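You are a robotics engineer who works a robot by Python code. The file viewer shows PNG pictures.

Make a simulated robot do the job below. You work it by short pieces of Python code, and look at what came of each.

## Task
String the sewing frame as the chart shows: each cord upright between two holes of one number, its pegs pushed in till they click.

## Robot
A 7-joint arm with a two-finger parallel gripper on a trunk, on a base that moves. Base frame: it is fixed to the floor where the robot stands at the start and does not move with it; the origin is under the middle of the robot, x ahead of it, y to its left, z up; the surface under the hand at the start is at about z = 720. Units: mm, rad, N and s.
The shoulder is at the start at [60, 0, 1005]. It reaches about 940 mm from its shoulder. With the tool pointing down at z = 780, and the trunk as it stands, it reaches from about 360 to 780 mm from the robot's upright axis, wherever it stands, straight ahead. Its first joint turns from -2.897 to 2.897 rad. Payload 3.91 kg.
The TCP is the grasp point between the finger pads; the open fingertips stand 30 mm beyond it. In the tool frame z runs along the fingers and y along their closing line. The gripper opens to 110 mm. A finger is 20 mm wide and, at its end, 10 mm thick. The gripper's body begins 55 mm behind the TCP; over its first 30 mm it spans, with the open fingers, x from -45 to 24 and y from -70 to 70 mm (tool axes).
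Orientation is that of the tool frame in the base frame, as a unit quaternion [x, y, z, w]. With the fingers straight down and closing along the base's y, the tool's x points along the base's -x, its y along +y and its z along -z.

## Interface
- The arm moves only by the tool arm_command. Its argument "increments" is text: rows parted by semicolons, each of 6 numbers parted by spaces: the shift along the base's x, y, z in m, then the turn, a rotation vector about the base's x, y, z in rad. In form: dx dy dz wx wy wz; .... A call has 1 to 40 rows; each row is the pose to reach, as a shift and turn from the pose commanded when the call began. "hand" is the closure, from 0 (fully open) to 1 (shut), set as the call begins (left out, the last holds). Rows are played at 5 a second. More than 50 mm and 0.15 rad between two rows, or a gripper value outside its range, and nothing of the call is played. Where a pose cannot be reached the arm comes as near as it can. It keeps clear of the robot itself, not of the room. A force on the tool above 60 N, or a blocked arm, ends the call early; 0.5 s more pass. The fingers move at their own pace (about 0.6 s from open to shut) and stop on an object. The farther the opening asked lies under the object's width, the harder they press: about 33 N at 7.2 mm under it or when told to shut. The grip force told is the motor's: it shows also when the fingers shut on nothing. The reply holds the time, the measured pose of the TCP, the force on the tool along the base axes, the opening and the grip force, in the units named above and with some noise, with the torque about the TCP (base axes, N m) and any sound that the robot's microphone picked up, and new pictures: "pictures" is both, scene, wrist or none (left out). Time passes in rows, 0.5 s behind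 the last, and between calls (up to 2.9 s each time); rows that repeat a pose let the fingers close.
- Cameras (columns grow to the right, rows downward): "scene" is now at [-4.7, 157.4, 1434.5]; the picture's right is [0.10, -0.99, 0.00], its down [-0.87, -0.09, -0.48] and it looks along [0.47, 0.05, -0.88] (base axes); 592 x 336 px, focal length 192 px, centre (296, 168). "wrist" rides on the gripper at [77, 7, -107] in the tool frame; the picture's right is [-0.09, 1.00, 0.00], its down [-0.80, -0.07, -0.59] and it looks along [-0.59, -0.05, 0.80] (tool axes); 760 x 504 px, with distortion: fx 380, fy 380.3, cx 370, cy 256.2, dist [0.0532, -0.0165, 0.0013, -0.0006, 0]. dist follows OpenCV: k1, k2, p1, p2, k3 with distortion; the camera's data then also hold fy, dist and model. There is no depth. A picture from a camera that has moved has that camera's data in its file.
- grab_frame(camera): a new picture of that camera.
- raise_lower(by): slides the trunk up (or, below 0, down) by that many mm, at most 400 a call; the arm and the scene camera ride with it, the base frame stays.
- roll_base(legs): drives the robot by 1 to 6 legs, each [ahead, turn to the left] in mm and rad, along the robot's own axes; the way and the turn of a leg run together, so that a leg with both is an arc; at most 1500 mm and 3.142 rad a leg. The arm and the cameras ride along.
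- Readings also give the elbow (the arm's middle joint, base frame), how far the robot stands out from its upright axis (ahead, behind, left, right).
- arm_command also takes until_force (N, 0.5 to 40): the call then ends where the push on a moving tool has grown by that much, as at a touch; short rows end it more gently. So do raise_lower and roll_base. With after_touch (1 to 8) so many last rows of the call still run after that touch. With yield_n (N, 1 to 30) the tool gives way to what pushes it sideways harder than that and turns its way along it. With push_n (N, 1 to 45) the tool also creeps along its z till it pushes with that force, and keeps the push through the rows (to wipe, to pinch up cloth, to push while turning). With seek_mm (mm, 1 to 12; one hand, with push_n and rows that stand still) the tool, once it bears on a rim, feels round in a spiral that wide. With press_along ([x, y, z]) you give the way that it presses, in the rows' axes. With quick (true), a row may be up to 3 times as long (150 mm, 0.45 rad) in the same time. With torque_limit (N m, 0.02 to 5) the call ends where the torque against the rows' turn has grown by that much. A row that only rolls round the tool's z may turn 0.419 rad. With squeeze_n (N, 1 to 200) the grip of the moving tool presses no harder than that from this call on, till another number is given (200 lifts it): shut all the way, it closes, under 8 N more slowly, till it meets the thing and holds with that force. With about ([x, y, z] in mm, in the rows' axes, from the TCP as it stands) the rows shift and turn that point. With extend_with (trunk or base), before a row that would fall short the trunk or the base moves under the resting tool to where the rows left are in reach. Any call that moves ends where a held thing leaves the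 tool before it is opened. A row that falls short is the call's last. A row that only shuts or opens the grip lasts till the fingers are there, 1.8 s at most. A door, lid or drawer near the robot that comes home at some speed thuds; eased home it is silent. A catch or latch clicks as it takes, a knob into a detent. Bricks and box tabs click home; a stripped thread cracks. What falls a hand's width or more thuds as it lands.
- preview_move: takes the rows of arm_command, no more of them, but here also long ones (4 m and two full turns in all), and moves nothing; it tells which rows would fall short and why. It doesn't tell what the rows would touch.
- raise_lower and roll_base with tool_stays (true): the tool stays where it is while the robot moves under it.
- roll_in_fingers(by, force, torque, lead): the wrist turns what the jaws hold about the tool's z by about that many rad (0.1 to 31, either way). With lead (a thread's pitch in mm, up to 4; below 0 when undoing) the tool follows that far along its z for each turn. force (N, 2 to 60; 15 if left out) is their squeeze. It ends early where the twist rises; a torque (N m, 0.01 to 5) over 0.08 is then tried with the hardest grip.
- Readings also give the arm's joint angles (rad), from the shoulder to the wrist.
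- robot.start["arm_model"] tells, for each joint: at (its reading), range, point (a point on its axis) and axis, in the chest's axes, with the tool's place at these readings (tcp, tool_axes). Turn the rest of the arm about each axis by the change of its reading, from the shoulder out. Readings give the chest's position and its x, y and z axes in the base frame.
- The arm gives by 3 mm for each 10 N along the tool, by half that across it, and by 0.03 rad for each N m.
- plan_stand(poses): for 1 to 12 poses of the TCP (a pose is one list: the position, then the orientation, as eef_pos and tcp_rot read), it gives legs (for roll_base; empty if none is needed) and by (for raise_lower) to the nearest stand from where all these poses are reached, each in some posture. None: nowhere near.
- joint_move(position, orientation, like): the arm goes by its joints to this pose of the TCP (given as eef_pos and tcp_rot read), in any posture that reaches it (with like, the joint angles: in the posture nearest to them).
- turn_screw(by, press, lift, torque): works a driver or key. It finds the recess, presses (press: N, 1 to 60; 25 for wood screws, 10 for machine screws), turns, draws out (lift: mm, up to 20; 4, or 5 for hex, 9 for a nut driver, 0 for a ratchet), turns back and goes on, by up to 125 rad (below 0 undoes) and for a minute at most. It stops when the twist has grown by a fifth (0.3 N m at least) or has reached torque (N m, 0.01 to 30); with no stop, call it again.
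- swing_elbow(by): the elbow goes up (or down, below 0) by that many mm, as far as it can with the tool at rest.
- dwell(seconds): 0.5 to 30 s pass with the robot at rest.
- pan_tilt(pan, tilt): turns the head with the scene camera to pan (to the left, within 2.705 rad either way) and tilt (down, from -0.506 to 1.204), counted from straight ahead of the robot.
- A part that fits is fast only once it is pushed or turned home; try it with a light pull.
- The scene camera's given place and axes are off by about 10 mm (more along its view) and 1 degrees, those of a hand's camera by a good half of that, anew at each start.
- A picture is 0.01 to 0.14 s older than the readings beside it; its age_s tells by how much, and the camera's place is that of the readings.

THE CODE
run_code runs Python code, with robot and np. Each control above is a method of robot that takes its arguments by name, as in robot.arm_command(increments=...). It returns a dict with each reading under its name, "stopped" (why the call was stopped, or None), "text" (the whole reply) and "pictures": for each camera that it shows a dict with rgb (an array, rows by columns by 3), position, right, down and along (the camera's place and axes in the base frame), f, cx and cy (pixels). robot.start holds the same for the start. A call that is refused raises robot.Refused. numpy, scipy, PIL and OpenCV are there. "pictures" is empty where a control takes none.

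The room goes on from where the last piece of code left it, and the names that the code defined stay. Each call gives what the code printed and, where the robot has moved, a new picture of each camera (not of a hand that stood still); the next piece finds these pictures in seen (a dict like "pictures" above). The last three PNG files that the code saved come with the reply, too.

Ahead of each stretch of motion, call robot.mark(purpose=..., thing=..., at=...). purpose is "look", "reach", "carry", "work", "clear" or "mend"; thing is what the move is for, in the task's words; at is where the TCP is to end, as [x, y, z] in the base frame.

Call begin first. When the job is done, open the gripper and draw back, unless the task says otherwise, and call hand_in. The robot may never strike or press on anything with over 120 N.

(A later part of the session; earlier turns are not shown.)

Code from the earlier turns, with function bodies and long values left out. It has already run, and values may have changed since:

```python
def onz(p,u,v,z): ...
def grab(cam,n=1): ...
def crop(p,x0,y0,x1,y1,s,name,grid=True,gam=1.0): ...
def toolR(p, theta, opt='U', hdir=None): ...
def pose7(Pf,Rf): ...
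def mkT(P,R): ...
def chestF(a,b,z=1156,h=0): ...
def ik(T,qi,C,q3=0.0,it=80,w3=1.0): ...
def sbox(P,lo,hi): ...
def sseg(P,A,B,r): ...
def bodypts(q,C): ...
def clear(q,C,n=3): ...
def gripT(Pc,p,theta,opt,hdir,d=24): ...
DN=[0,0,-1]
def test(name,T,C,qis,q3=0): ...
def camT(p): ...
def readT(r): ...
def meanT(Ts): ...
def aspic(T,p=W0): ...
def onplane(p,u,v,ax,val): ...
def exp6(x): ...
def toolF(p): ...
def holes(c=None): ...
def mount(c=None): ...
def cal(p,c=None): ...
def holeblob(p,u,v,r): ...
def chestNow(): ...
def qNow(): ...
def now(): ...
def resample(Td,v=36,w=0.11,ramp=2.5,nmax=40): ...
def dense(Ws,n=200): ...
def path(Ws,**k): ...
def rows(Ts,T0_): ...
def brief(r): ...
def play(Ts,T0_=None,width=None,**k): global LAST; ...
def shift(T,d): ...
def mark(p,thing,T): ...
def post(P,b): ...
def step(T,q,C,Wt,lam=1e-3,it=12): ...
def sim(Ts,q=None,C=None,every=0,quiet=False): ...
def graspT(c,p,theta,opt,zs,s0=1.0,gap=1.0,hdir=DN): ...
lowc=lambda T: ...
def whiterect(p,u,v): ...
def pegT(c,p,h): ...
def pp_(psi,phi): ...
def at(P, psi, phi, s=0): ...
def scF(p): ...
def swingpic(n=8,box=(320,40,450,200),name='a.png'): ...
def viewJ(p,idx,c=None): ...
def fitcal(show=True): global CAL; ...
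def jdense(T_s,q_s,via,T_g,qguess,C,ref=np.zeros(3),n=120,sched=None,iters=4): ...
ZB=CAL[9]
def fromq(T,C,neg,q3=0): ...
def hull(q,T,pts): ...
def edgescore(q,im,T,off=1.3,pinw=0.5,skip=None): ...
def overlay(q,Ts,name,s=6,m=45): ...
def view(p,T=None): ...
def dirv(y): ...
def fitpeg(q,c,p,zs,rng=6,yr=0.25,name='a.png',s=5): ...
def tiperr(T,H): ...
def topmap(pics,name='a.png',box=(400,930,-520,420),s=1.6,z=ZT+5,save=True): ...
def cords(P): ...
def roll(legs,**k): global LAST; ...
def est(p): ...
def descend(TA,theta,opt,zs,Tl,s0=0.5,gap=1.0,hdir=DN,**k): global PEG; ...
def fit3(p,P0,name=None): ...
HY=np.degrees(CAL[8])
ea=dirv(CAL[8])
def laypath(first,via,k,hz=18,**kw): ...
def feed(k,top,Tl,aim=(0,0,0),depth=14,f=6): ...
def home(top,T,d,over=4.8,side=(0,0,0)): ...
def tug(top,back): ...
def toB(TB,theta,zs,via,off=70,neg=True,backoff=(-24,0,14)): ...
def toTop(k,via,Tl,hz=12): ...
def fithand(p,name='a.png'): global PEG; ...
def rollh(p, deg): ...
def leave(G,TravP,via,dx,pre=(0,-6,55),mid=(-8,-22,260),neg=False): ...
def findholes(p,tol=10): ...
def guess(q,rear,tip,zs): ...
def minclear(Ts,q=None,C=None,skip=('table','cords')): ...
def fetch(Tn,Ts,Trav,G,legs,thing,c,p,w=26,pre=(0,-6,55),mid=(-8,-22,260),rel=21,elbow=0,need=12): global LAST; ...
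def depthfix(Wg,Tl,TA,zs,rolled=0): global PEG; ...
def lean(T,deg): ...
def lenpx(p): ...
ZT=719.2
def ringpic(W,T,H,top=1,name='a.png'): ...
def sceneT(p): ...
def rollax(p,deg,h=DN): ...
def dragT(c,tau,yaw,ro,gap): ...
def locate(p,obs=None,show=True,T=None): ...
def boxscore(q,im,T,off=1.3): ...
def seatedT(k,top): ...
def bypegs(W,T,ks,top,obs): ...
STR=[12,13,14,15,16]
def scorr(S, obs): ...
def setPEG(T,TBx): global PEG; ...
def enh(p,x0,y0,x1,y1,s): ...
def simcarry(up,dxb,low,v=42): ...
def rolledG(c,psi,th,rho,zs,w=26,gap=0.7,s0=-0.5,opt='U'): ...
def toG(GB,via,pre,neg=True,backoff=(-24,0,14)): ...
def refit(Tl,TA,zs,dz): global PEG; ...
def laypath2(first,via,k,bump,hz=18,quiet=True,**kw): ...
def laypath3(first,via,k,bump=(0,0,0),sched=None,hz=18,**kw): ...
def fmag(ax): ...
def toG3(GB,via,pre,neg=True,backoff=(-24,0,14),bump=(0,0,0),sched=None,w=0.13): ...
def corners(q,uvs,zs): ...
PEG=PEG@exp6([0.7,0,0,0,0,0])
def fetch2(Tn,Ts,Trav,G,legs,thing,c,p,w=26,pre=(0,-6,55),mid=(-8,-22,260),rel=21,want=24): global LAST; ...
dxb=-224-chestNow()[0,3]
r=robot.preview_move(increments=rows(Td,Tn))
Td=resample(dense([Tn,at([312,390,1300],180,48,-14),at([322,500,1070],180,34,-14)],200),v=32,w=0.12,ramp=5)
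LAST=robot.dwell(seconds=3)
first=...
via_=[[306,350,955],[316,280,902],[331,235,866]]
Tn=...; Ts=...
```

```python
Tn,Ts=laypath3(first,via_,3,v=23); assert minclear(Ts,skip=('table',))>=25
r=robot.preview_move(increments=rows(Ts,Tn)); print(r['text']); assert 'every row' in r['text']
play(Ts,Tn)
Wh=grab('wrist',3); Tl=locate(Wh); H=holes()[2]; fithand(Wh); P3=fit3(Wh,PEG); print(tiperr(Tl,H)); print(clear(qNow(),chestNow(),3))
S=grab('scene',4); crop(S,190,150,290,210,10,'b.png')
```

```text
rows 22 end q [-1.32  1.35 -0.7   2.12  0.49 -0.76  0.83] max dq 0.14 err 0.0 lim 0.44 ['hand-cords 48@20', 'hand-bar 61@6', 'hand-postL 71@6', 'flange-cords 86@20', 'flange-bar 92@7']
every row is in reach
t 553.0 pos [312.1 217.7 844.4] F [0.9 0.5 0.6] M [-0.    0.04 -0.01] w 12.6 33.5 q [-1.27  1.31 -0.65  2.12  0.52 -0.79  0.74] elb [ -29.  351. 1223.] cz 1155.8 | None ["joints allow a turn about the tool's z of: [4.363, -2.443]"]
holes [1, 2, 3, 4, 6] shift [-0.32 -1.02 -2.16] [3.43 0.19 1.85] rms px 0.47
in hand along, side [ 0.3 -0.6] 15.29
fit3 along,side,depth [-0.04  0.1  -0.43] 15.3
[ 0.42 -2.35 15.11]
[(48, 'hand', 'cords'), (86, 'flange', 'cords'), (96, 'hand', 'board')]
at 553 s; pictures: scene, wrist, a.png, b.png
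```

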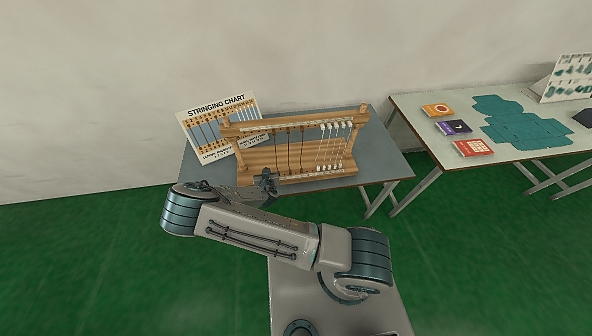

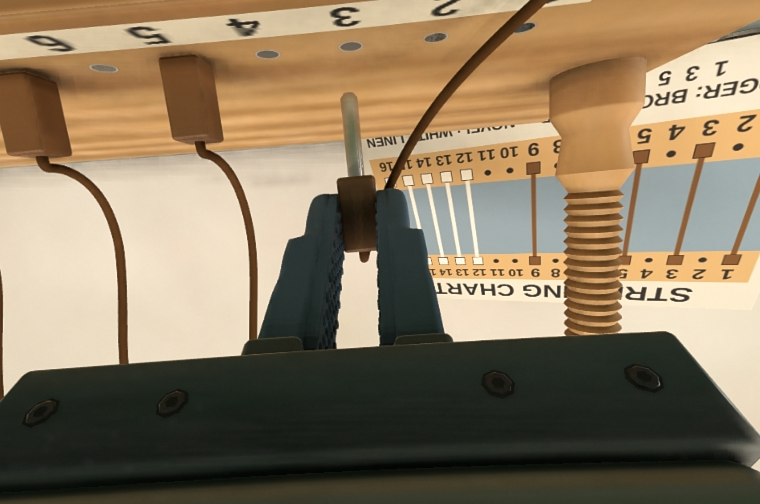

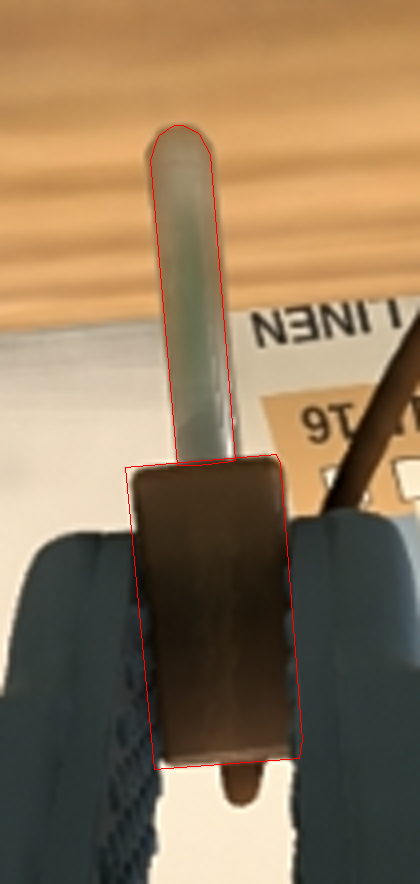

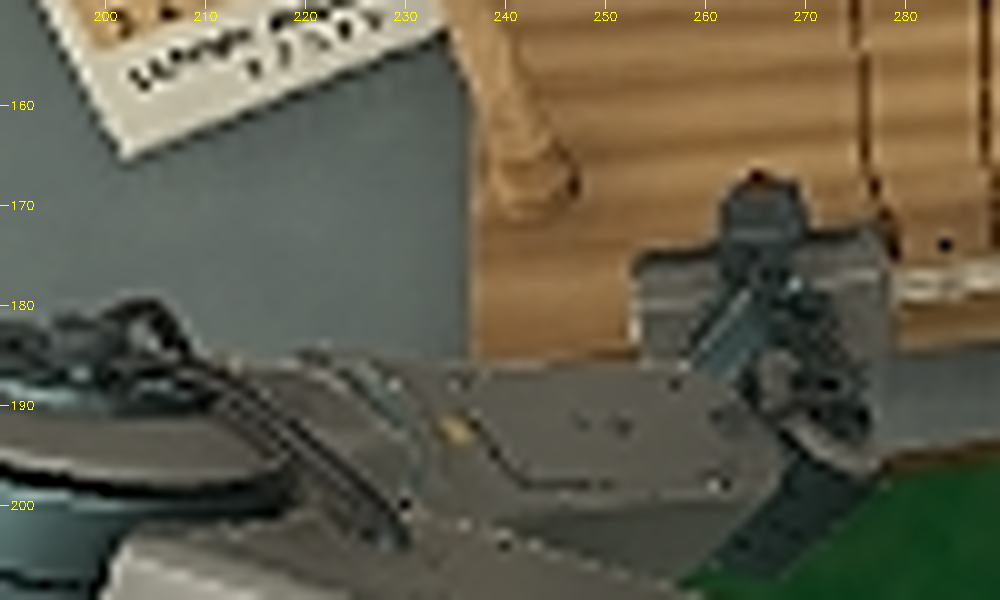

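```python
obs=[o for o in findholes(Wh) if o[0]!=0]; Tl=locate(Wh,obs); print(tiperr(Tl,H))
mark('work','brown cord peg into low hole 3',at(holes()[2]-[0,0,29.7],180+HY,90,43.7))
ok,T,d=feed(3,0,Tl,aim=(-0.3,0.4,0))
if ok:
    home(0,T,d,over=3.8)
    if 'snap' in LAST['text']:
        Fz=fmag(np.array([0,0,1.])); print(Fz); tug(0,float(np.clip((Fz+6)/2.6,6,10)))
S=grab('scene',6); crop(S,190,150,290,220,10,'a.png')
```

```text
holes [2, 3, 4, 6] shift [-0.87 -1.07 -1.94] [0.04 0.33 1.42] rms px 0.04
[-0.15 -2.25 15.33]
t 555.0 pos [310.4 218.8 816.6] F [-0.2 -0.2  2.8] M [ 0.04 -0.06 -0.03] w 12.6 32.7 q [-1.26  1.38 -0.62  2.07  0.56 -0.8   0.74] elb [ -25.  352. 1195.] cz 1155.9 | None ["joints allow a turn about the tool's z of: [4.363, -2.269]"]
tip [  0.09   0.29 -10.15]
t 556.7 pos [310.2 219.5 798. ] F [-1.8 -0.4 16.6] M [-0.   -0.29 -0.03] w 12.6 33.4 q [-1.25  1.43 -0.6   2.03  0.6  -0.81  0.74] elb [ -21.  354. 1176.] cz 1155.6 | None ["joints allow a turn about the tool's z of: [4.363, -2.094]", 'heard: snap']
16.6
t 557.4 pos [311.2 219.5 798.2] F [-0.4  0.4 -4.2] M [ 0.08 -0.05  0.  ] w 12.6 33.0 q [-1.25  1.42 -0.6   2.04  0.58 -0.81  0.74] elb [ -22.  352. 1182.] cz 1156.1 | None ["joints allow a turn about the tool's z of: [4.363, -2.269]"]
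at 557 s; pictures: scene, wrist, a.png
```

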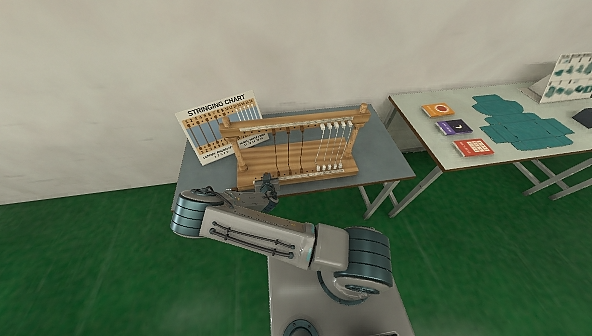

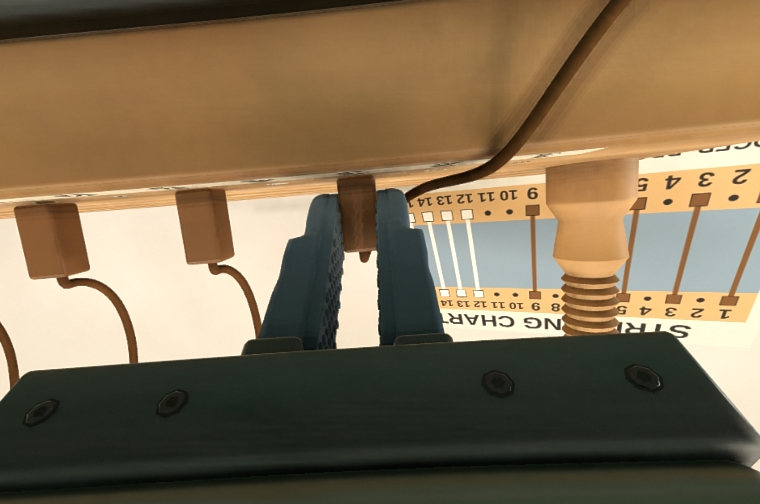

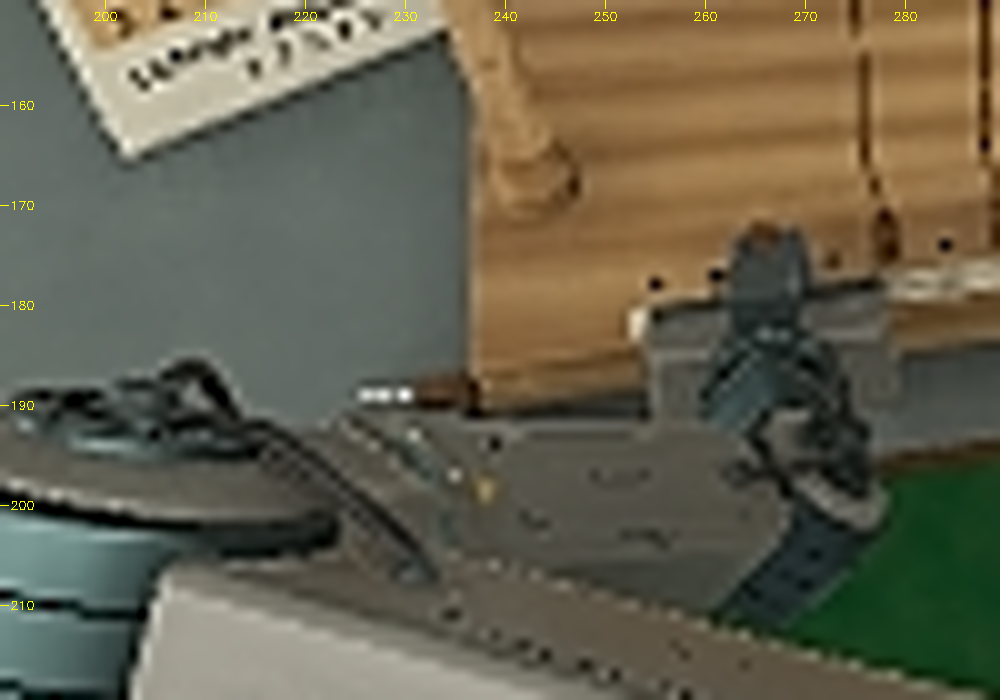

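```python
sq,dpx=scorr(S,[(1,(255,178)),(2,(261,177.1)),(4,(272.8,175.5)),(6,(284,174))]); print(dpx)
for uv in [(225.5,189),(230.8,188.8),(237,188.8)]: print(onz(sq,*(np.array(uv)-dpx),ZT+7).round(1))
print('corner',onz(sq,*(np.array([237.5,191.3])-dpx),ZT).round(1),onz(sq,*(np.array([236.5,187.5])-dpx),ZB).round(1))
crop(S,215,175,255,200,22,'a.png')
```

```text
[ 3.33 -0.5 ]
[320.6 436.6 726.2]
[317.5 409.8 726.2]
[312.5 378.4 726.2]
corner [301.5 377.3 719.2] [294.  369.2 769.2]
at 557 s; pictures: a.png
```

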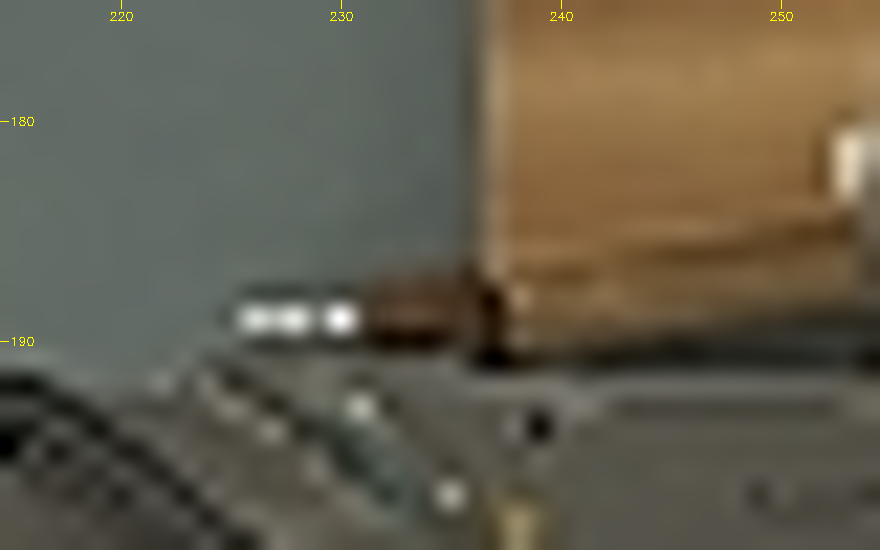

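```python
TB=pegT([316,396,ZT+7],dirv(np.radians(83)),DN)
GB=graspT(TB[:3,3],TB[:3,0],4,'U',ZT,s0=0.5); pre_=np.array([-8,2,75])
for neg in (False,True):
    try:
        Tn,Ts=toG3(GB,[[272,275,850],[290,350,850]],pre_,neg); print(neg,minclear(Ts,skip=('table',)))
    except Exception as e: print(neg,e)
```

```text
rows 20 end q [-0.82  1.14 -0.21  1.35  0.41  0.64 -1.05] max dq 0.14 err 0.0 lim 0.44 ['wrist-postL 16@19', 'wrist-bar 19@19', 'fore-postL 23@19', 'fore-bar 26@19', 'flange-postL 30@19']
rows 4 end q [-0.79  1.32 -0.2   1.22  0.43  0.6  -1.06] max dq 0.07 err 0.0 lim 0.74 ['wrist-postL 15@0', 'wrist-bar 19@0', 'fore-postL 22@0', 'fore-bar 26@0', 'hand-postL 28@3']
False 16
True too many indices for array: array is 0-dimensional, but 1 were indexed
at 557 s; pictures: none, as the robot has not moved
```

```python
pre_=np.array([-22,6,70])
Tn,Ts=toG3(GB,[[270,275,850],[280,350,848]],pre_,False); mc=minclear(Ts,skip=('table',)); print(mc); assert mc>=22
mark('reach','free peg of brown cord 3',GB)
play([shift(Tn,[0,0,-0.8])]*3+Ts,Tn,width=21)
Wp=grab('wrist',3); Tl=locate(Wp); q=view(Wp,Tl); print(clear(qNow(),chestNow(),4))
crop(Wp,220,20,440,240,5,'a.png')
```

```text
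rows 20 end q [-0.84  1.14 -0.21  1.38  0.42  0.62 -1.04] max dq 0.14 err 0.0 lim 0.44 ['wrist-postL 31@19', 'wrist-bar 34@19', 'fore-postL 38@19', 'fore-bar 41@19', 'flange-postL 45@19']
rows 4 end q [-0.79  1.32 -0.2   1.22  0.43  0.6  -1.07] max dq 0.07 err 0.0 lim 0.74 ['wrist-postL 22@1', 'hand-postL 28@3', 'fore-postL 29@1', 'wrist-bar 30@1', 'hand-board 35@3']
31
t 563.1 pos [294.9 401.8 824.1] F [ 0.  -0.1 -1.1] M [-0.01 -0.    0.02] w 20.6 0.1 q [-0.73  1.12 -0.02  1.38  0.12  0.59 -0.84] elb [ 107.  235. 1285.] cz 1156.4 | None ["joints allow a turn about the tool's z of: [4.363, -2.793]"]
no holes
[(32, 'wrist', 'postL'), (34, 'wrist', 'bar'), (39, 'fore', 'postL'), (41, 'fore', 'bar')]
at 563 s; pictures: scene, wrist, a.png
```

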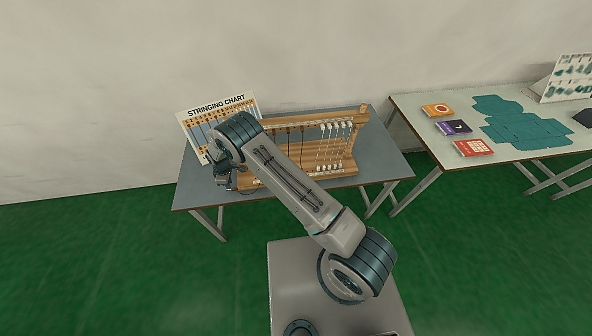

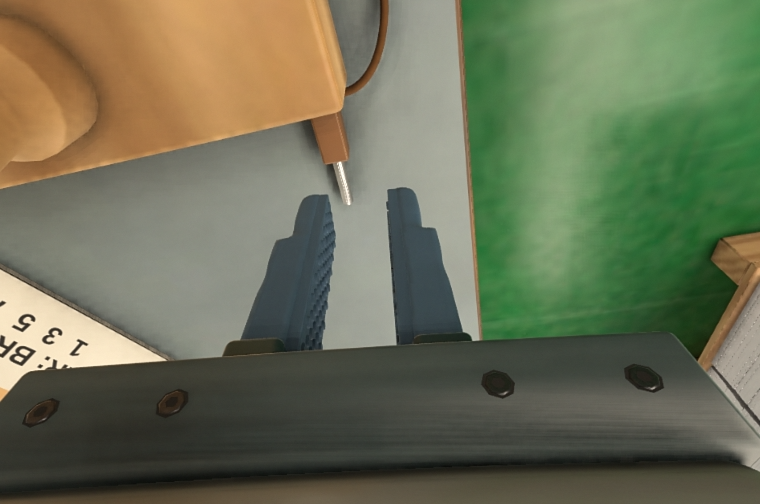

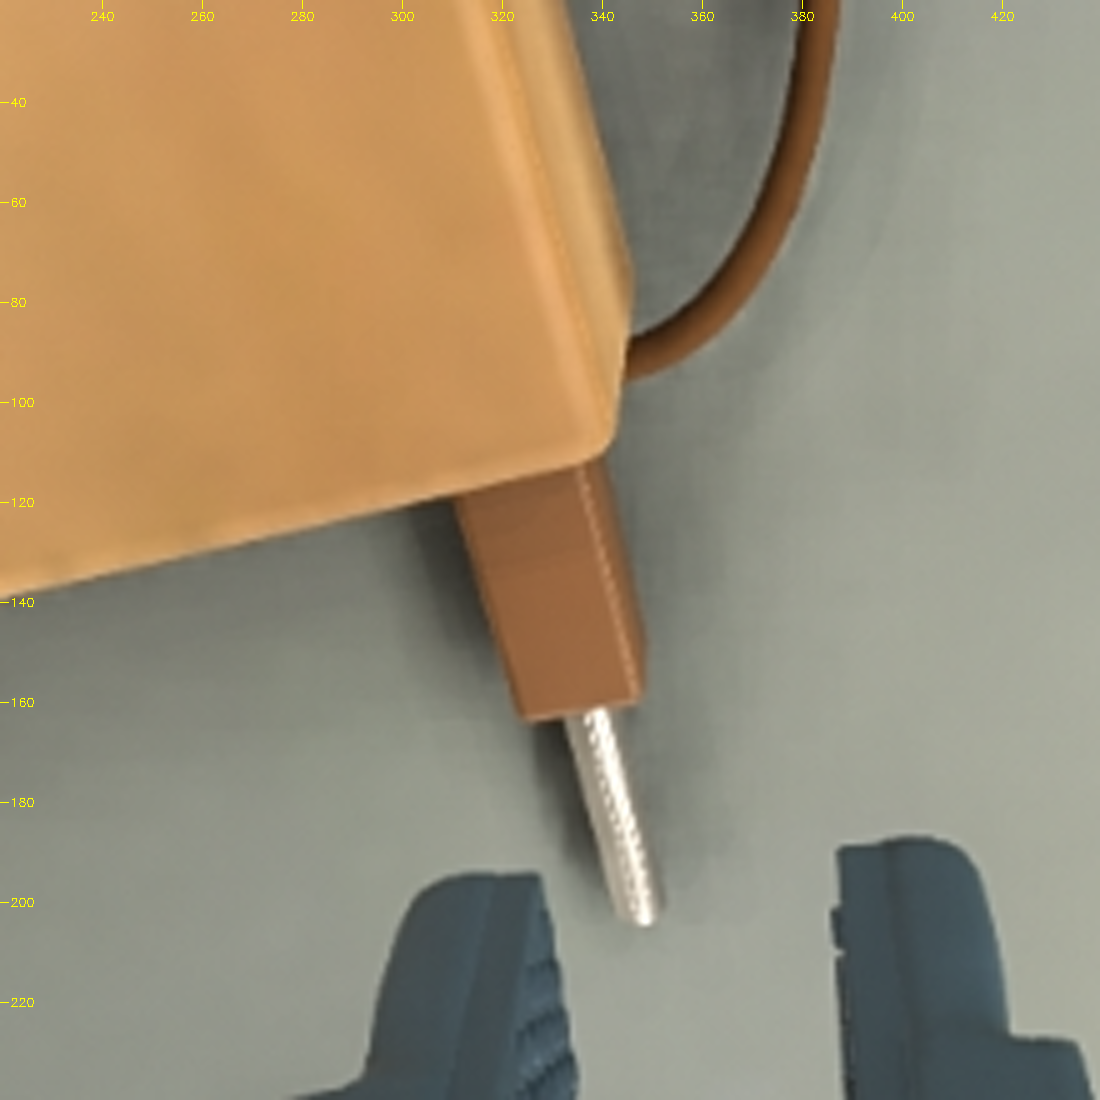

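```python
for uv in [(220,139),(280,125.5),(310,118.3),(338,112),(100,164),(0,187)]: print('edge',onz(q,*uv,ZB-1).round(1))
print('foot',onz(q,346.3,76,ZT+2).round(1))
for uv in [(324,164),(347,160),(310,118.5),(335.3,113)]: print('top',onz(q,*uv,ZT+14).round(1))
print('tip',onz(q,348.3,204.5,ZT+7).round(1), 'cord',onz(q,345,91,ZT+2).round(1),onz(q,365,77,ZT+2).round(1),onz(q,382,30,ZT+2).round(1))
fr=(onz(q,324,164,ZT+14)+onz(q,347,160,ZT+14))/2; rr=(onz(q,310,118.5,ZT+14)+onz(q,335.3,113,ZT+14))/2; pp=(fr-rr)/np.linalg.norm(fr-rr)
TB=pegT(fr-13.5*pp-[0,0,7],pp,DN); print(TB[:3,3],np.degrees(np.arctan2(pp[1],pp[0]))); overlay(q,[TB],'a.png',6)
```

```text
edge [347.5 374.6 768.2]
edge [321.9 374.3 768.2]
edge [309.4 374.1 768.2]
edge [298.1 374.  768.2]
edge [400.9 374.7 768.2]
edge [448.9 375.7 768.2]
foot [296.9 374.6 721.2]
top [317.9 410.5 733.2]
top [305.5 410.9 733.2]
top [317.5 386.1 733.2]
top [304.9 386.2 733.2]
tip [313.1 442.  726.2] cord [299.3 381.  721.2] [288.2 376.9 721.2] [276.6 359.6 721.2]
[311.44 397.19 726.2 ] 88.81642919961071
at 563 s; pictures: a.png
```

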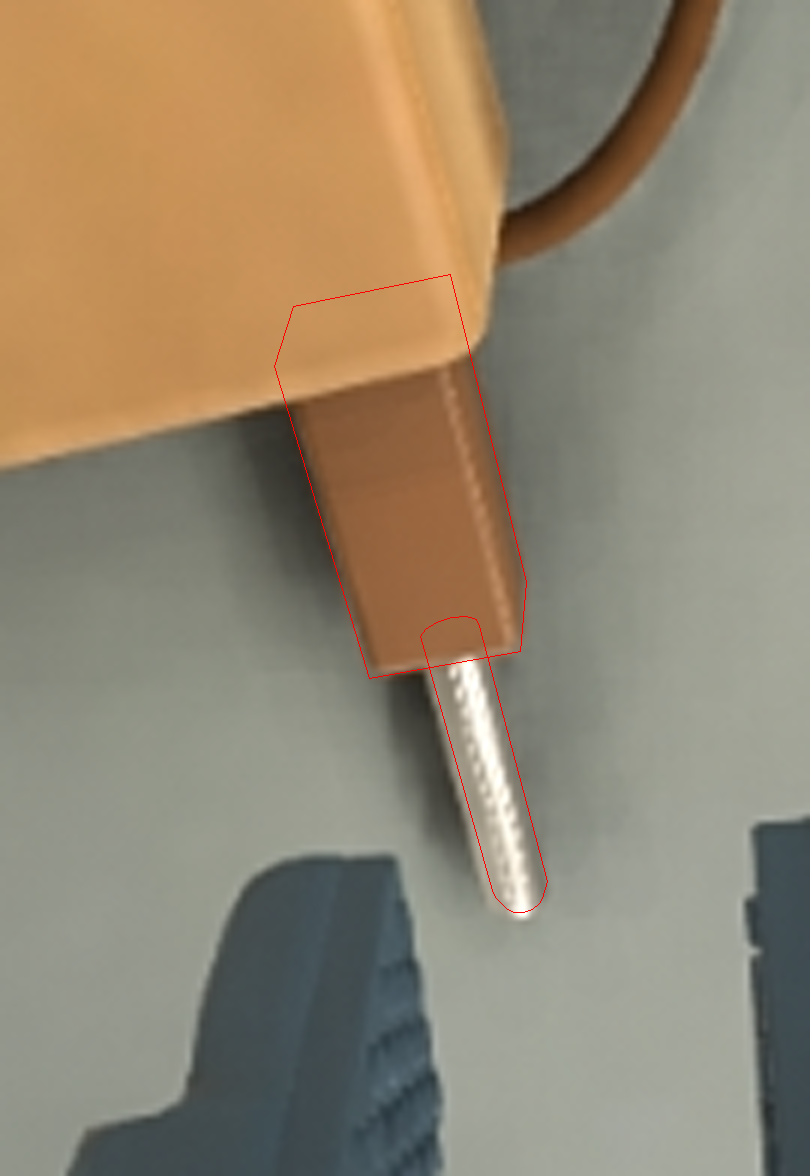

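```python
TB=pegT([311.8,397.6,ZT+7],dirv(np.radians(87)),DN)
G=graspT(TB[:3,3],TB[:3,0],4,'U',ZT,s0=0.0,gap=1.0); Ts=path([Tl,shift(G,[-5,1.5,28]),G],ramp=3); sim(Ts); assert minclear(Ts)>=15
play(Ts,Tl,width=26)
Wg=grab('wrist',3); Tl=est(Wg); print('err',Tl[:3,3]-G[:3,3],'low',lowc(Tl)-ZT); q=view(Wg,Tl)
overlay(q,[TB],'a.png',6)
```

```text
rows 4 end q [-0.69  1.3  -0.    1.23  0.1   0.57 -0.93] max dq 0.07 err 0.0 lim 0.76 ['wrist-postL 21@1', 'fore-postL 28@1', 'wrist-bar 28@1', 'hand-postL 32@3', 'flange-postL 35@1']
t 564.3 pos [312.  394.  750.4] F [-0.3  0.8  0.7] M [0.11 0.03 0.01] w 25.7 0.1 q [-0.68  1.3   0.01  1.23  0.08  0.57 -0.91] elb [ 132.  236. 1218.] cz 1156.5 | None ["joints allow a turn about the tool's z of: [4.538, -2.618]"]
err [ 0.12 -1.45 -0.82] low 0.18391232662509083
at 564 s; pictures: scene, wrist, a.png
```

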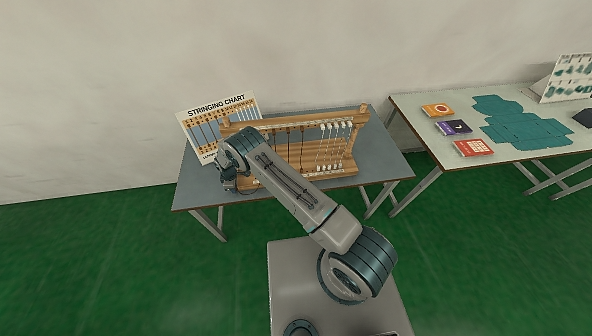

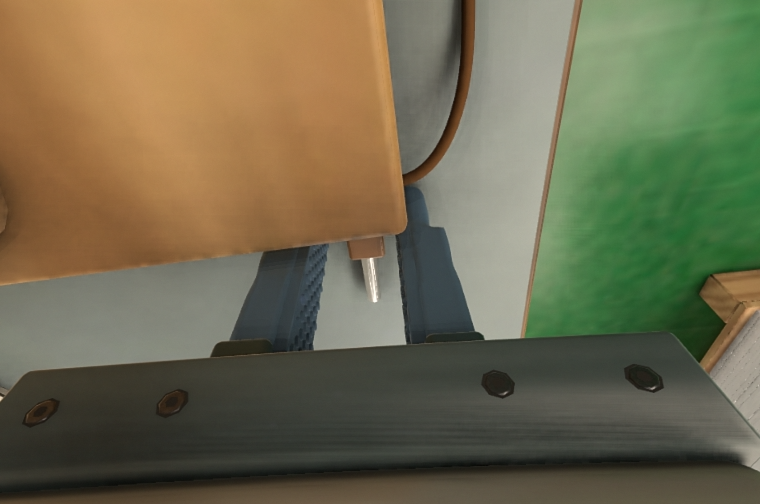

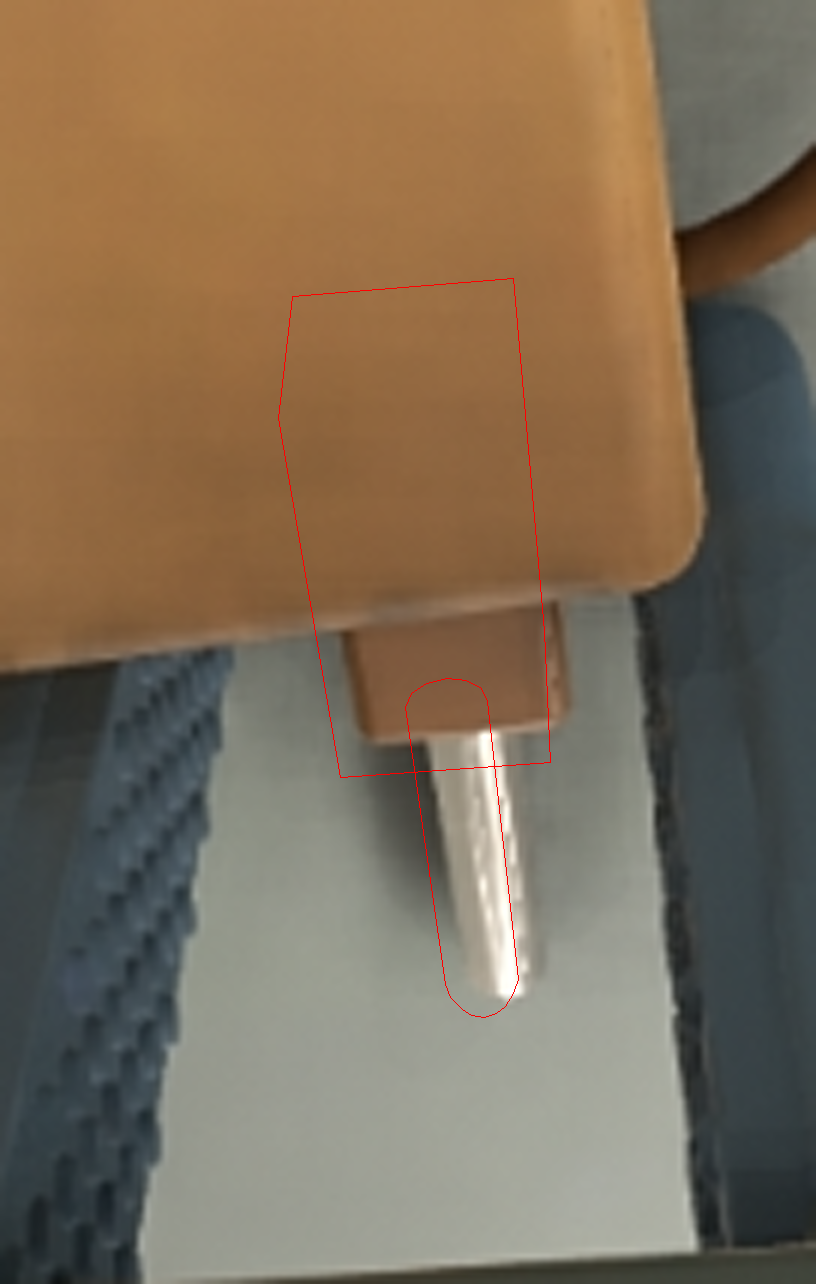

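```python
from scipy.optimize import least_squares as lsq
def res_(x):
    qq=view(Wg,shift(Tl,x)); r=[]
    for uv in [(200,258.5),(330,242.5),(390,235.3)]: r.append(onz(qq,*uv,ZB-1)[1]-374.2)
    r+=list(onz(qq,351,261,ZT+14)[:2]-[317.9,410.5])+list(onz(qq,383.5,258.3,ZT+14)[:2]-[305.5,410.9])
    return r
crop(Wg,180,215,420,320,5,'a.png')
s_=lsq(res_,[0,0,0]); print(s_.x,np.round(s_.fun,2))
r=robot.grab_frame(camera='wrist'); print({k:r[k] for k in r if k.startswith('ft')})
```

```text
[ 1.56  6.49 -5.63] [ 0.15 -0.18 -0.27 -0.26  0.14  0.26  0.16]
{}
at 564 s; pictures: a.png
```

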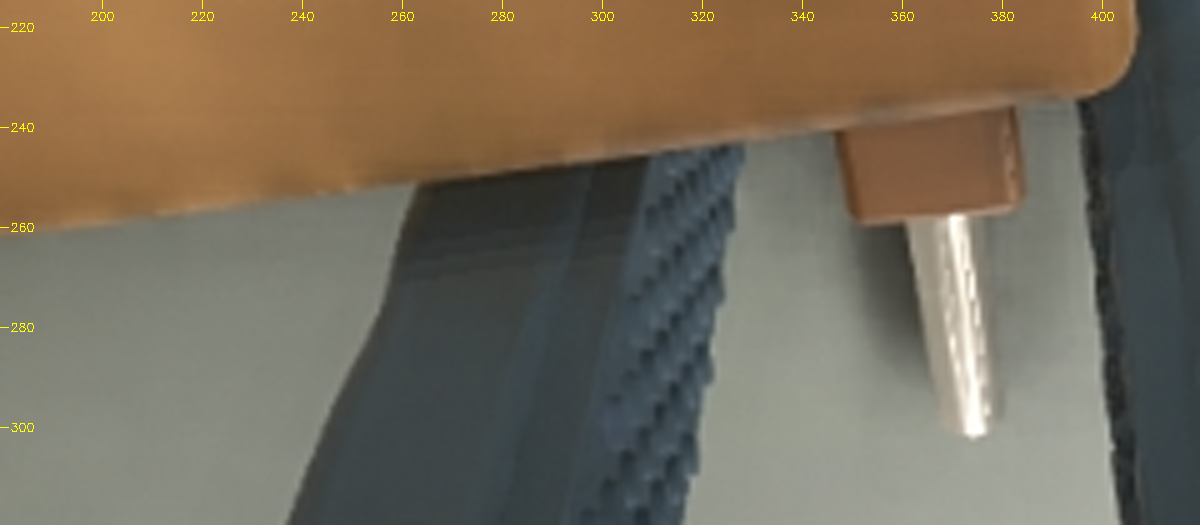

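```python
fr=(onz(q,351,259.3,ZT+14)+onz(q,383.5,256.8,ZT+14))/2; print(fr)
setPEG(Tl,pegT(fr-13.5*TB[:3,0]-[0,0,7],TB[:3,0],DN))
def toTop2(k,via,Tl,lift,hz=12):
    C=chestNow(); Hov=at(holes()[k+15]-ea*hz,HY,0,43.7); L=shift(Tl,lift)
    D1=dense([Tl,L],20); D=D1+jdense(L,sim(D1[::5],quiet=True),via,Hov,fromq(Hov,C,False),C,PEG[:3,3])[1:]; Ts=resample(D,v=32,w=0.12,ramp=3.5); sim(Ts)
    A=holes()[k-1]+[0,0,28]; print('max cord span',max(np.linalg.norm((T@PEG@np.array([-14,0,0,1]))[:3]-A) for T in Ts).round()); return Ts
Ts=toTop2(3,[[288,390,810],[282,330,885],[290,262,965],[312,228,1022]],Tl,[-10,2,40]); mc=minclear(Ts,skip=('table',)); print(mc)
print([((T@PEG)[:3,3]).round().tolist() for T in Ts[:9]])
```

```text
[310.73 408.44 733.2 ]
PEG [ 0.85  0.25 23.81] [-1.   -0.    0.07]
rows 18 end q [-0.72  0.57 -0.39  1.71  0.25  0.84  0.21] max dq 0.11 err 0.0 lim 0.76 ['hand-postL 20@7', 'wrist-postL 23@2', 'fore-postL 30@2', 'hand-bar 30@9', 'wrist-bar 31@2']
max cord span 248.0
20
[[311.0, 395.0, 728.0], [308.0, 396.0, 739.0], [303.0, 397.0, 761.0], [293.0, 394.0, 791.0], [287.0, 386.0, 820.0], [284.0, 369.0, 844.0], [283.0, 349.0, 865.0], [282.0, 330.0, 885.0], [283.0, 313.0, 905.0]]
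at 564 s; pictures: none, as the robot has not moved
```

```python
assert mc>=15
mark('carry','brown cord peg to top hole 3',at(holes()[18],HY,0,14))
play([Tl]*4+Ts,Tl,width=0)
Wh=grab('wrist',4); Tl=locate(Wh); H=holes()[18]; fithand(Wh); P3=fit3(Wh,PEG); print(PEG[:3,3],tiperr(Tl,H)); ringpic(Wh,Tl,H,name='b.png')
```

```text
t 570.0 pos [ 327.7  219.3 1066.7] F [-0.7 -0.1  0. ] M [-0.02  0.01  0.02] w 12.9 32.9 q [-0.8   0.59 -0.5   1.71  0.33  0.86  0.15] elb [  18.  160. 1453.] cz 1156.4 | None ["joints allow a turn about the tool's z of: [3.316, -4.189]"]
holes [1, 2, 4, 6, 8, 10, 11, 1, 6, 8] shift [-0.79 -0.48  0.6 ] [-0.19  1.98 -0.49] rms px 0.06
in hand along, side [1.5 0.3] 11.46
fit3 along,side,depth [ 0.14 -0.02  0.12] 11.5
[-0.64 -0.05 23.91] [-10.21   0.55   0.29]
origin 340 280 hole px [[370.18 315.56]]
at 570 s; pictures: scene, wrist, a.png, b.png
```

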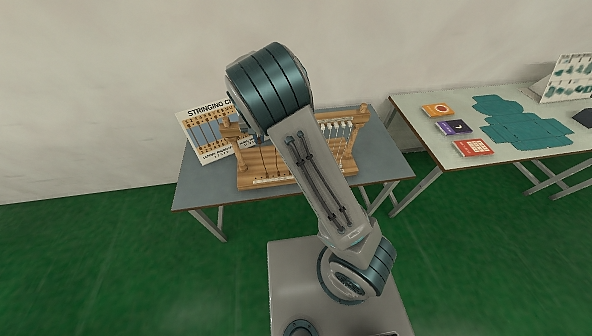

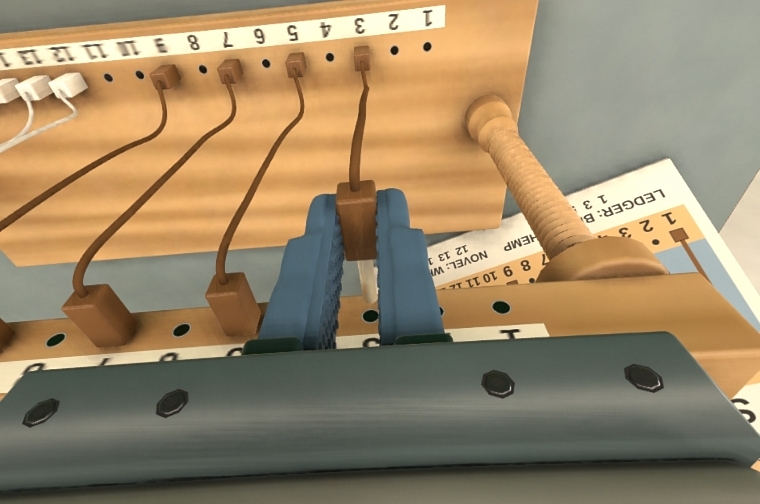

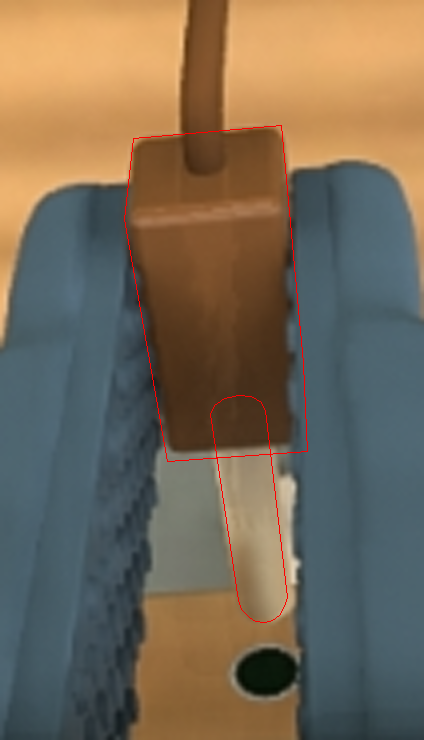

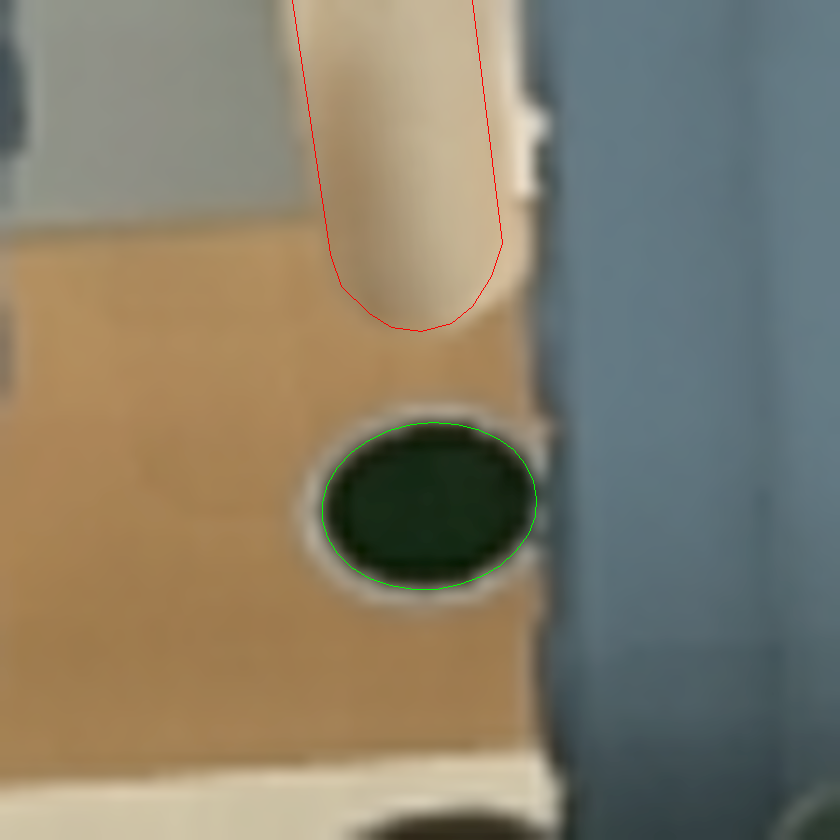

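```python
PEG[1,3]=0.35
mark('work','brown cord peg into top hole 3',at(holes()[18]+ea*29.7,HY,0,43.7))
ok,T,d=feed(3,1,Tl,aim=(0,0.5,0.5))
if ok:
    home(1,T,d,over=4.5)
    if 'snap' in LAST['text']:
        Fx=fmag(np.array([1.,0,0])); print(Fx); tug(1,float(np.clip((Fx+6)/1.9,7,11)))
```

```text
t 571.6 pos [ 350.5  219.6 1068.1] F [-2.2  0.  -1.8] M [0.   0.13 0.03] w 12.9 33.4 q [-0.76  0.64 -0.49  1.62  0.33  0.91  0.15] elb [  31.  160. 1440.] cz 1156.3 | None ["joints allow a turn about the tool's z of: [3.316, -4.189]"]
holes [1, 2, 4, 6, 8, 10, 11, 1, 6, 8] shift [-0.89 -0.33  0.26] [-0.68  0.22 -0.53] rms px 0.07
tip [11.72  0.43  0.3 ]
t 573.3 pos [ 368.1  220.9 1068.5] F [-10.4  -1.8   1. ] M [-0.03  0.11 -0.05] w 12.9 33.1 q [-0.75  0.69 -0.5   1.54  0.35  0.95  0.13] elb [  49.  166. 1428.] cz 1155.8 | None ["joints allow a turn about the tool's z of: [3.316, -4.014]", 'heard: snap']
8.4
t 574.1 pos [ 367.8  220.7 1068.1] F [ 3.5  1.6 -1. ] M [ 0.04 -0.02  0.07] w 12.9 32.9 q [-0.75  0.68 -0.5   1.56  0.35  0.93  0.12] elb [  42.  168. 1430.] cz 1154.5 | None ["joints allow a turn about the tool's z of: [3.316, -4.014]"]
at 574 s; pictures: scene, wrist
```

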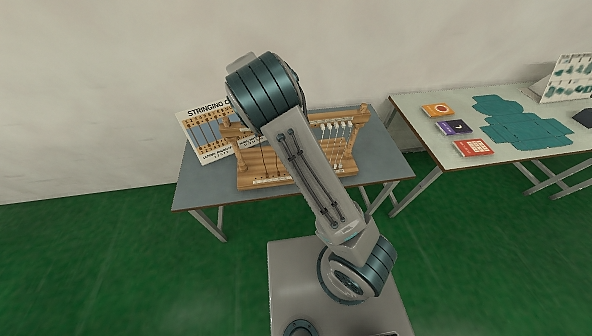

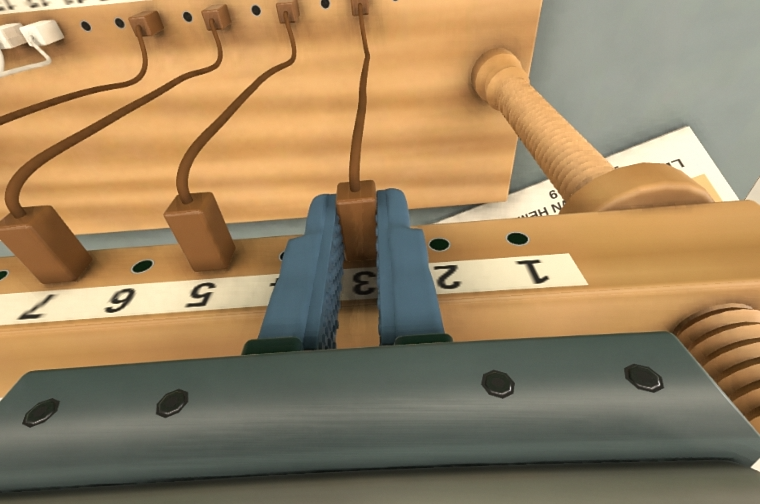

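```python
STR.append(3)
cB=np.array([765.,70.,ZT+7]); pB=dirv(np.radians(88))
print(chestNow()[:3,3])
for dx in (325,340,355):
  for th_ in (28,):
    G=graspT(cB,pB,th_,'D',ZT); print('dx',dx)
    Tn,Ts,Trav=leave(G,[765-14-dx,50,1200],[[340,150,1155]],dx)
```

```text
[-222.06   -0.51 1154.5 ]
dx 325
rows 16 end q [-0.36  0.68 -0.73  1.29  0.91  1.51  1.16] max dq 0.1 err 0.0 lim 0.5 ['hand-postL 54@0', 'hand-bar 55@0', 'flange-bar 68@0', 'hand-cords 71@0', 'flange-cords 84@0']
rows 16 end q [-0.23  1.4  -0.48  1.23  1.31  1.01  0.72] max dq 0.07 err 0.0 lim 0.5 ['upper-bar 32@15', 'upper-cords 48@15', 'plate-cords 60@0', 'hand-table 60@15', 'flange-table 86@15']
dx 340
rows 16 end q [-0.38  0.64 -0.73  1.36  0.89  1.48  1.15] max dq 0.09 err 0.0 lim 0.52 ['hand-postL 54@0', 'hand-bar 55@0', 'flange-bar 68@0', 'hand-cords 71@0', 'flange-cords 84@0']
rows 16 end q [-0.24  1.38 -0.48  1.31  1.33  0.99  0.67] max dq 0.07 err 0.0 lim 0.53 ['upper-bar 36@15', 'plate-cords 46@0', 'upper-cords 53@15', 'hand-table 60@15', 'flange-table 86@15']
dx 355
rows 16 end q [-0.41  0.6  -0.74  1.43  0.87  1.46  1.13] max dq 0.09 err 0.0 lim 0.55 ['hand-postL 54@0', 'hand-bar 55@0', 'flange-bar 68@0', 'hand-cords 71@0', 'flange-cords 84@0']
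rows 16 end q [-0.24  1.35 -0.47  1.38  1.35  0.97  0.62] max dq 0.07 err 0.0 lim 0.55 ['plate-cords 32@0', 'upper-bar 38@15', 'upper-cords 53@15', 'hand-table 60@15', 'flange-table 86@15']
at 574 s; pictures: none, as the robot has not moved
```

```python
dx=332
Tn,Ts,Trav=leave(G,[765-16-dx,50,1200],[[345,150,1158]],dx); assert minclear(Ts)>=12
Wp,Tl,TA=fetch2(Tn,Ts,Trav,G,[[dx,0]],'brown cord for hole 1',cB,pB)
print(clear(qNow(),chestNow(),4))
```

```text
rows 16 end q [-0.37  0.66 -0.73  1.34  0.9   1.49  1.15] max dq 0.09 err 0.0 lim 0.51 ['hand-postL 54@0', 'hand-bar 55@0', 'flange-bar 68@0', 'hand-cords 71@0', 'flange-cords 84@0']
rows 16 end q [-0.23  1.39 -0.48  1.27  1.32  1.    0.7 ] max dq 0.07 err 0.0 lim 0.52 ['upper-bar 35@15', 'upper-cords 50@15', 'plate-cords 53@0', 'hand-table 60@15', 'flange-table 86@15']
t 578.4 pos [ 416.1   50.6 1199.4] F [0.5 0.6 0.4] M [-0.04 -0.01  0.02] w 20.9 0.1 q [-0.35  0.65 -0.7   1.33  0.88  1.48  1.16] elb [  84.   62. 1438.] cz 1154.4 | None ["joints allow a turn about the tool's z of: [1.92, -4.363]"]
t 580.8 pos [ 753.1   52.1 1198.8] F [ 0.1 -0.7 -1.2] M [ 0.01  0.   -0.01] w 20.9 0.1 q [-0.35  0.65 -0.7   1.34  0.88  1.48  1.16] elb [ 419.   62. 1440.] cz 1154.2 | None []
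base [ 112.61   -0.84 1154.2 ] -0.005
clear 36
rows 16 end q [-0.21  1.38 -0.45  1.28  1.3   0.98  0.69] max dq 0.08 err 0.0 lim 0.54 ['upper-bar 36@15', 'plate-cords 52@0', 'upper-cords 52@15', 'hand-table 60@15', 'flange-table 86@15']
t 583.7 pos [765.9  52.7 809. ] F [-0.2  0.2 -0.1] M [-0.02  0.04 -0.03] w 25.7 0.2 q [-0.21  1.25 -0.45  1.36  1.22  1.    0.73] elb [ 535.   57. 1240.] cz 1154.1 | None ["joints allow a turn about the tool's z of: [2.269, -5.061]"]
peg [763.37  69.63 726.2 ] yaw 90.5 score 13.15
[(53, 'plate', 'cords'), (60, 'upper', 'bar'), (73, 'upper', 'cords'), (91, 'wrist', 'wall')]
at 584 s; pictures: scene, wrist, a.png
```

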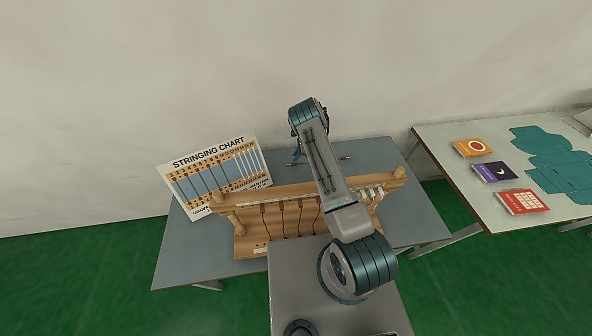

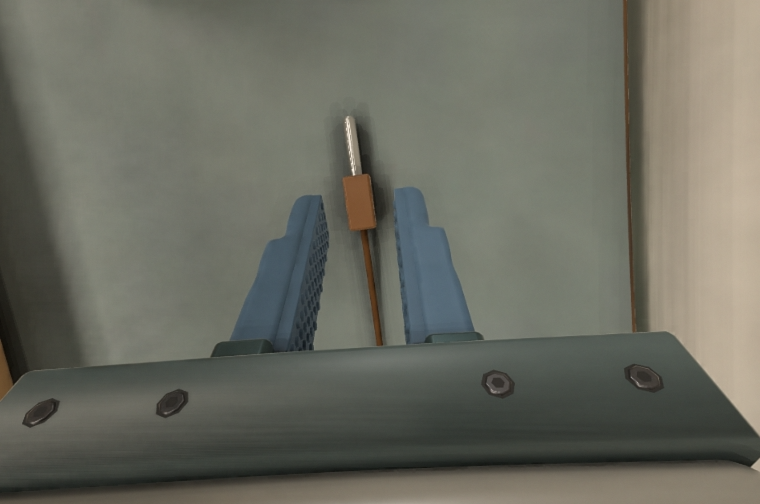

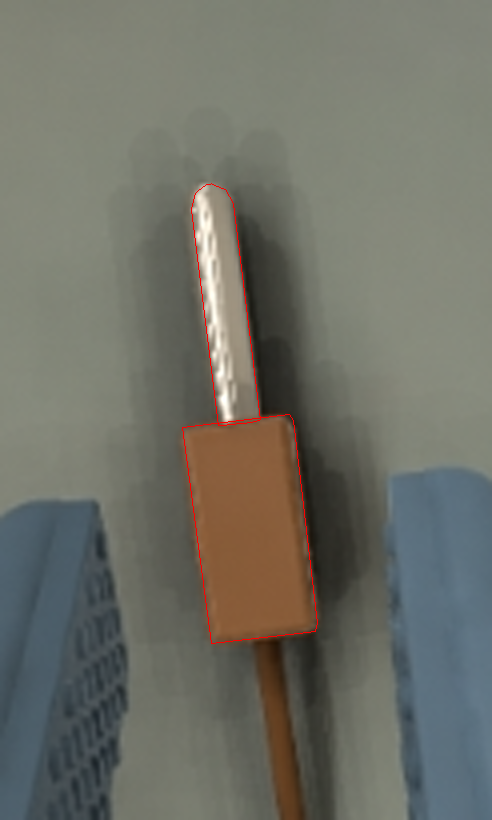

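```python
G=graspT(TA[:3,3],TA[:3,0],28,'D',ZT,s0=0.5); print(minclear(path([Tl,G]))); assert minclear(path([Tl,G]))>=14
Tl,Wg=descend(TA,28,'D',ZT,Tl,gap=0.5,width=28); depthfix(Wg,Tl,TA,ZT)
phi,aa=55,664
up=[Tl,shift(Tl,[0,-4,25]),at([760,-5,900],100,8,-14),at([750,-55,1045],125,26,-14),at([725,-15,1260],160,46,-14),at([695,120,1410],180,phi,-14),at([aa,268,1425],180,phi,-14)]
TsU=resample(dense(up,400),v=38,w=0.13,ramp=5); sim(TsU,every=4); print(minclear(TsU))
```

```text
37
t 585.0 pos [764.8  55.8 751.3] F [-2.4  0.3  5.3] M [ 0.03 -0.03  0.04] w 27.5 0.2 q [-0.18  1.38 -0.41  1.26  1.22  0.97  0.7 ] elb [ 547.   48. 1194.] cz 1154.3 | None ["joints allow a turn about the tool's z of: [2.269, -4.887]"]
err [ 0.81 -0.3  -0.07] low 0.44
peg [764.2   69.25 726.2 ] yaw 90.5 score 12.61
in hand [ 0.34  0.03 28.07] [ 0.88 -0.    0.47] s0 0.6
peg [764.2   69.25 726.2 ] yaw 90.5 score 12.61
fit3 along,side,depth [ 0.06 -0.05  1.35] 17.8
depth fix -0.11 true low 0.33
0 [764.  56. 752.] [-0.18  1.38 -0.41  1.25  1.22  0.97  0.7 ]
4 [763.  36. 830.] [-0.2   1.21 -0.46  1.36  1.14  1.04  0.71]
8 [755. -19. 971.] [-0.26  0.96 -0.61  1.42  0.81  1.15  0.67]
12 [ 738.  -45. 1103.] [-0.39  0.69 -0.71  1.51  0.47  1.09  0.44]
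16 [ 713.  -17. 1250.] [-0.58  0.36 -0.74  1.56  0.18  1.04  0.25]
20 [ 690.   53. 1380.] [-0.73  0.16 -0.68  1.43  0.04  1.15  0.15]
24 [ 660.  187. 1434.] [-0.91  0.19 -0.57  1.24 -0.06  1.3   0.36]
28 [ 644.  267. 1439.] [-0.99  0.28 -0.52  1.12 -0.09  1.37  0.51]
rows 30 end q [-0.99  0.28 -0.52  1.11 -0.09  1.37  0.51] max dq 0.1 err 0.0 lim 0.64 ['upper-bar 37@0', 'plate-cords 53@0', 'upper-cords 53@0', 'hand-table 60@0', 'wrist-wall 82@7']
37
at 585 s; pictures: scene, wrist, a.png
```

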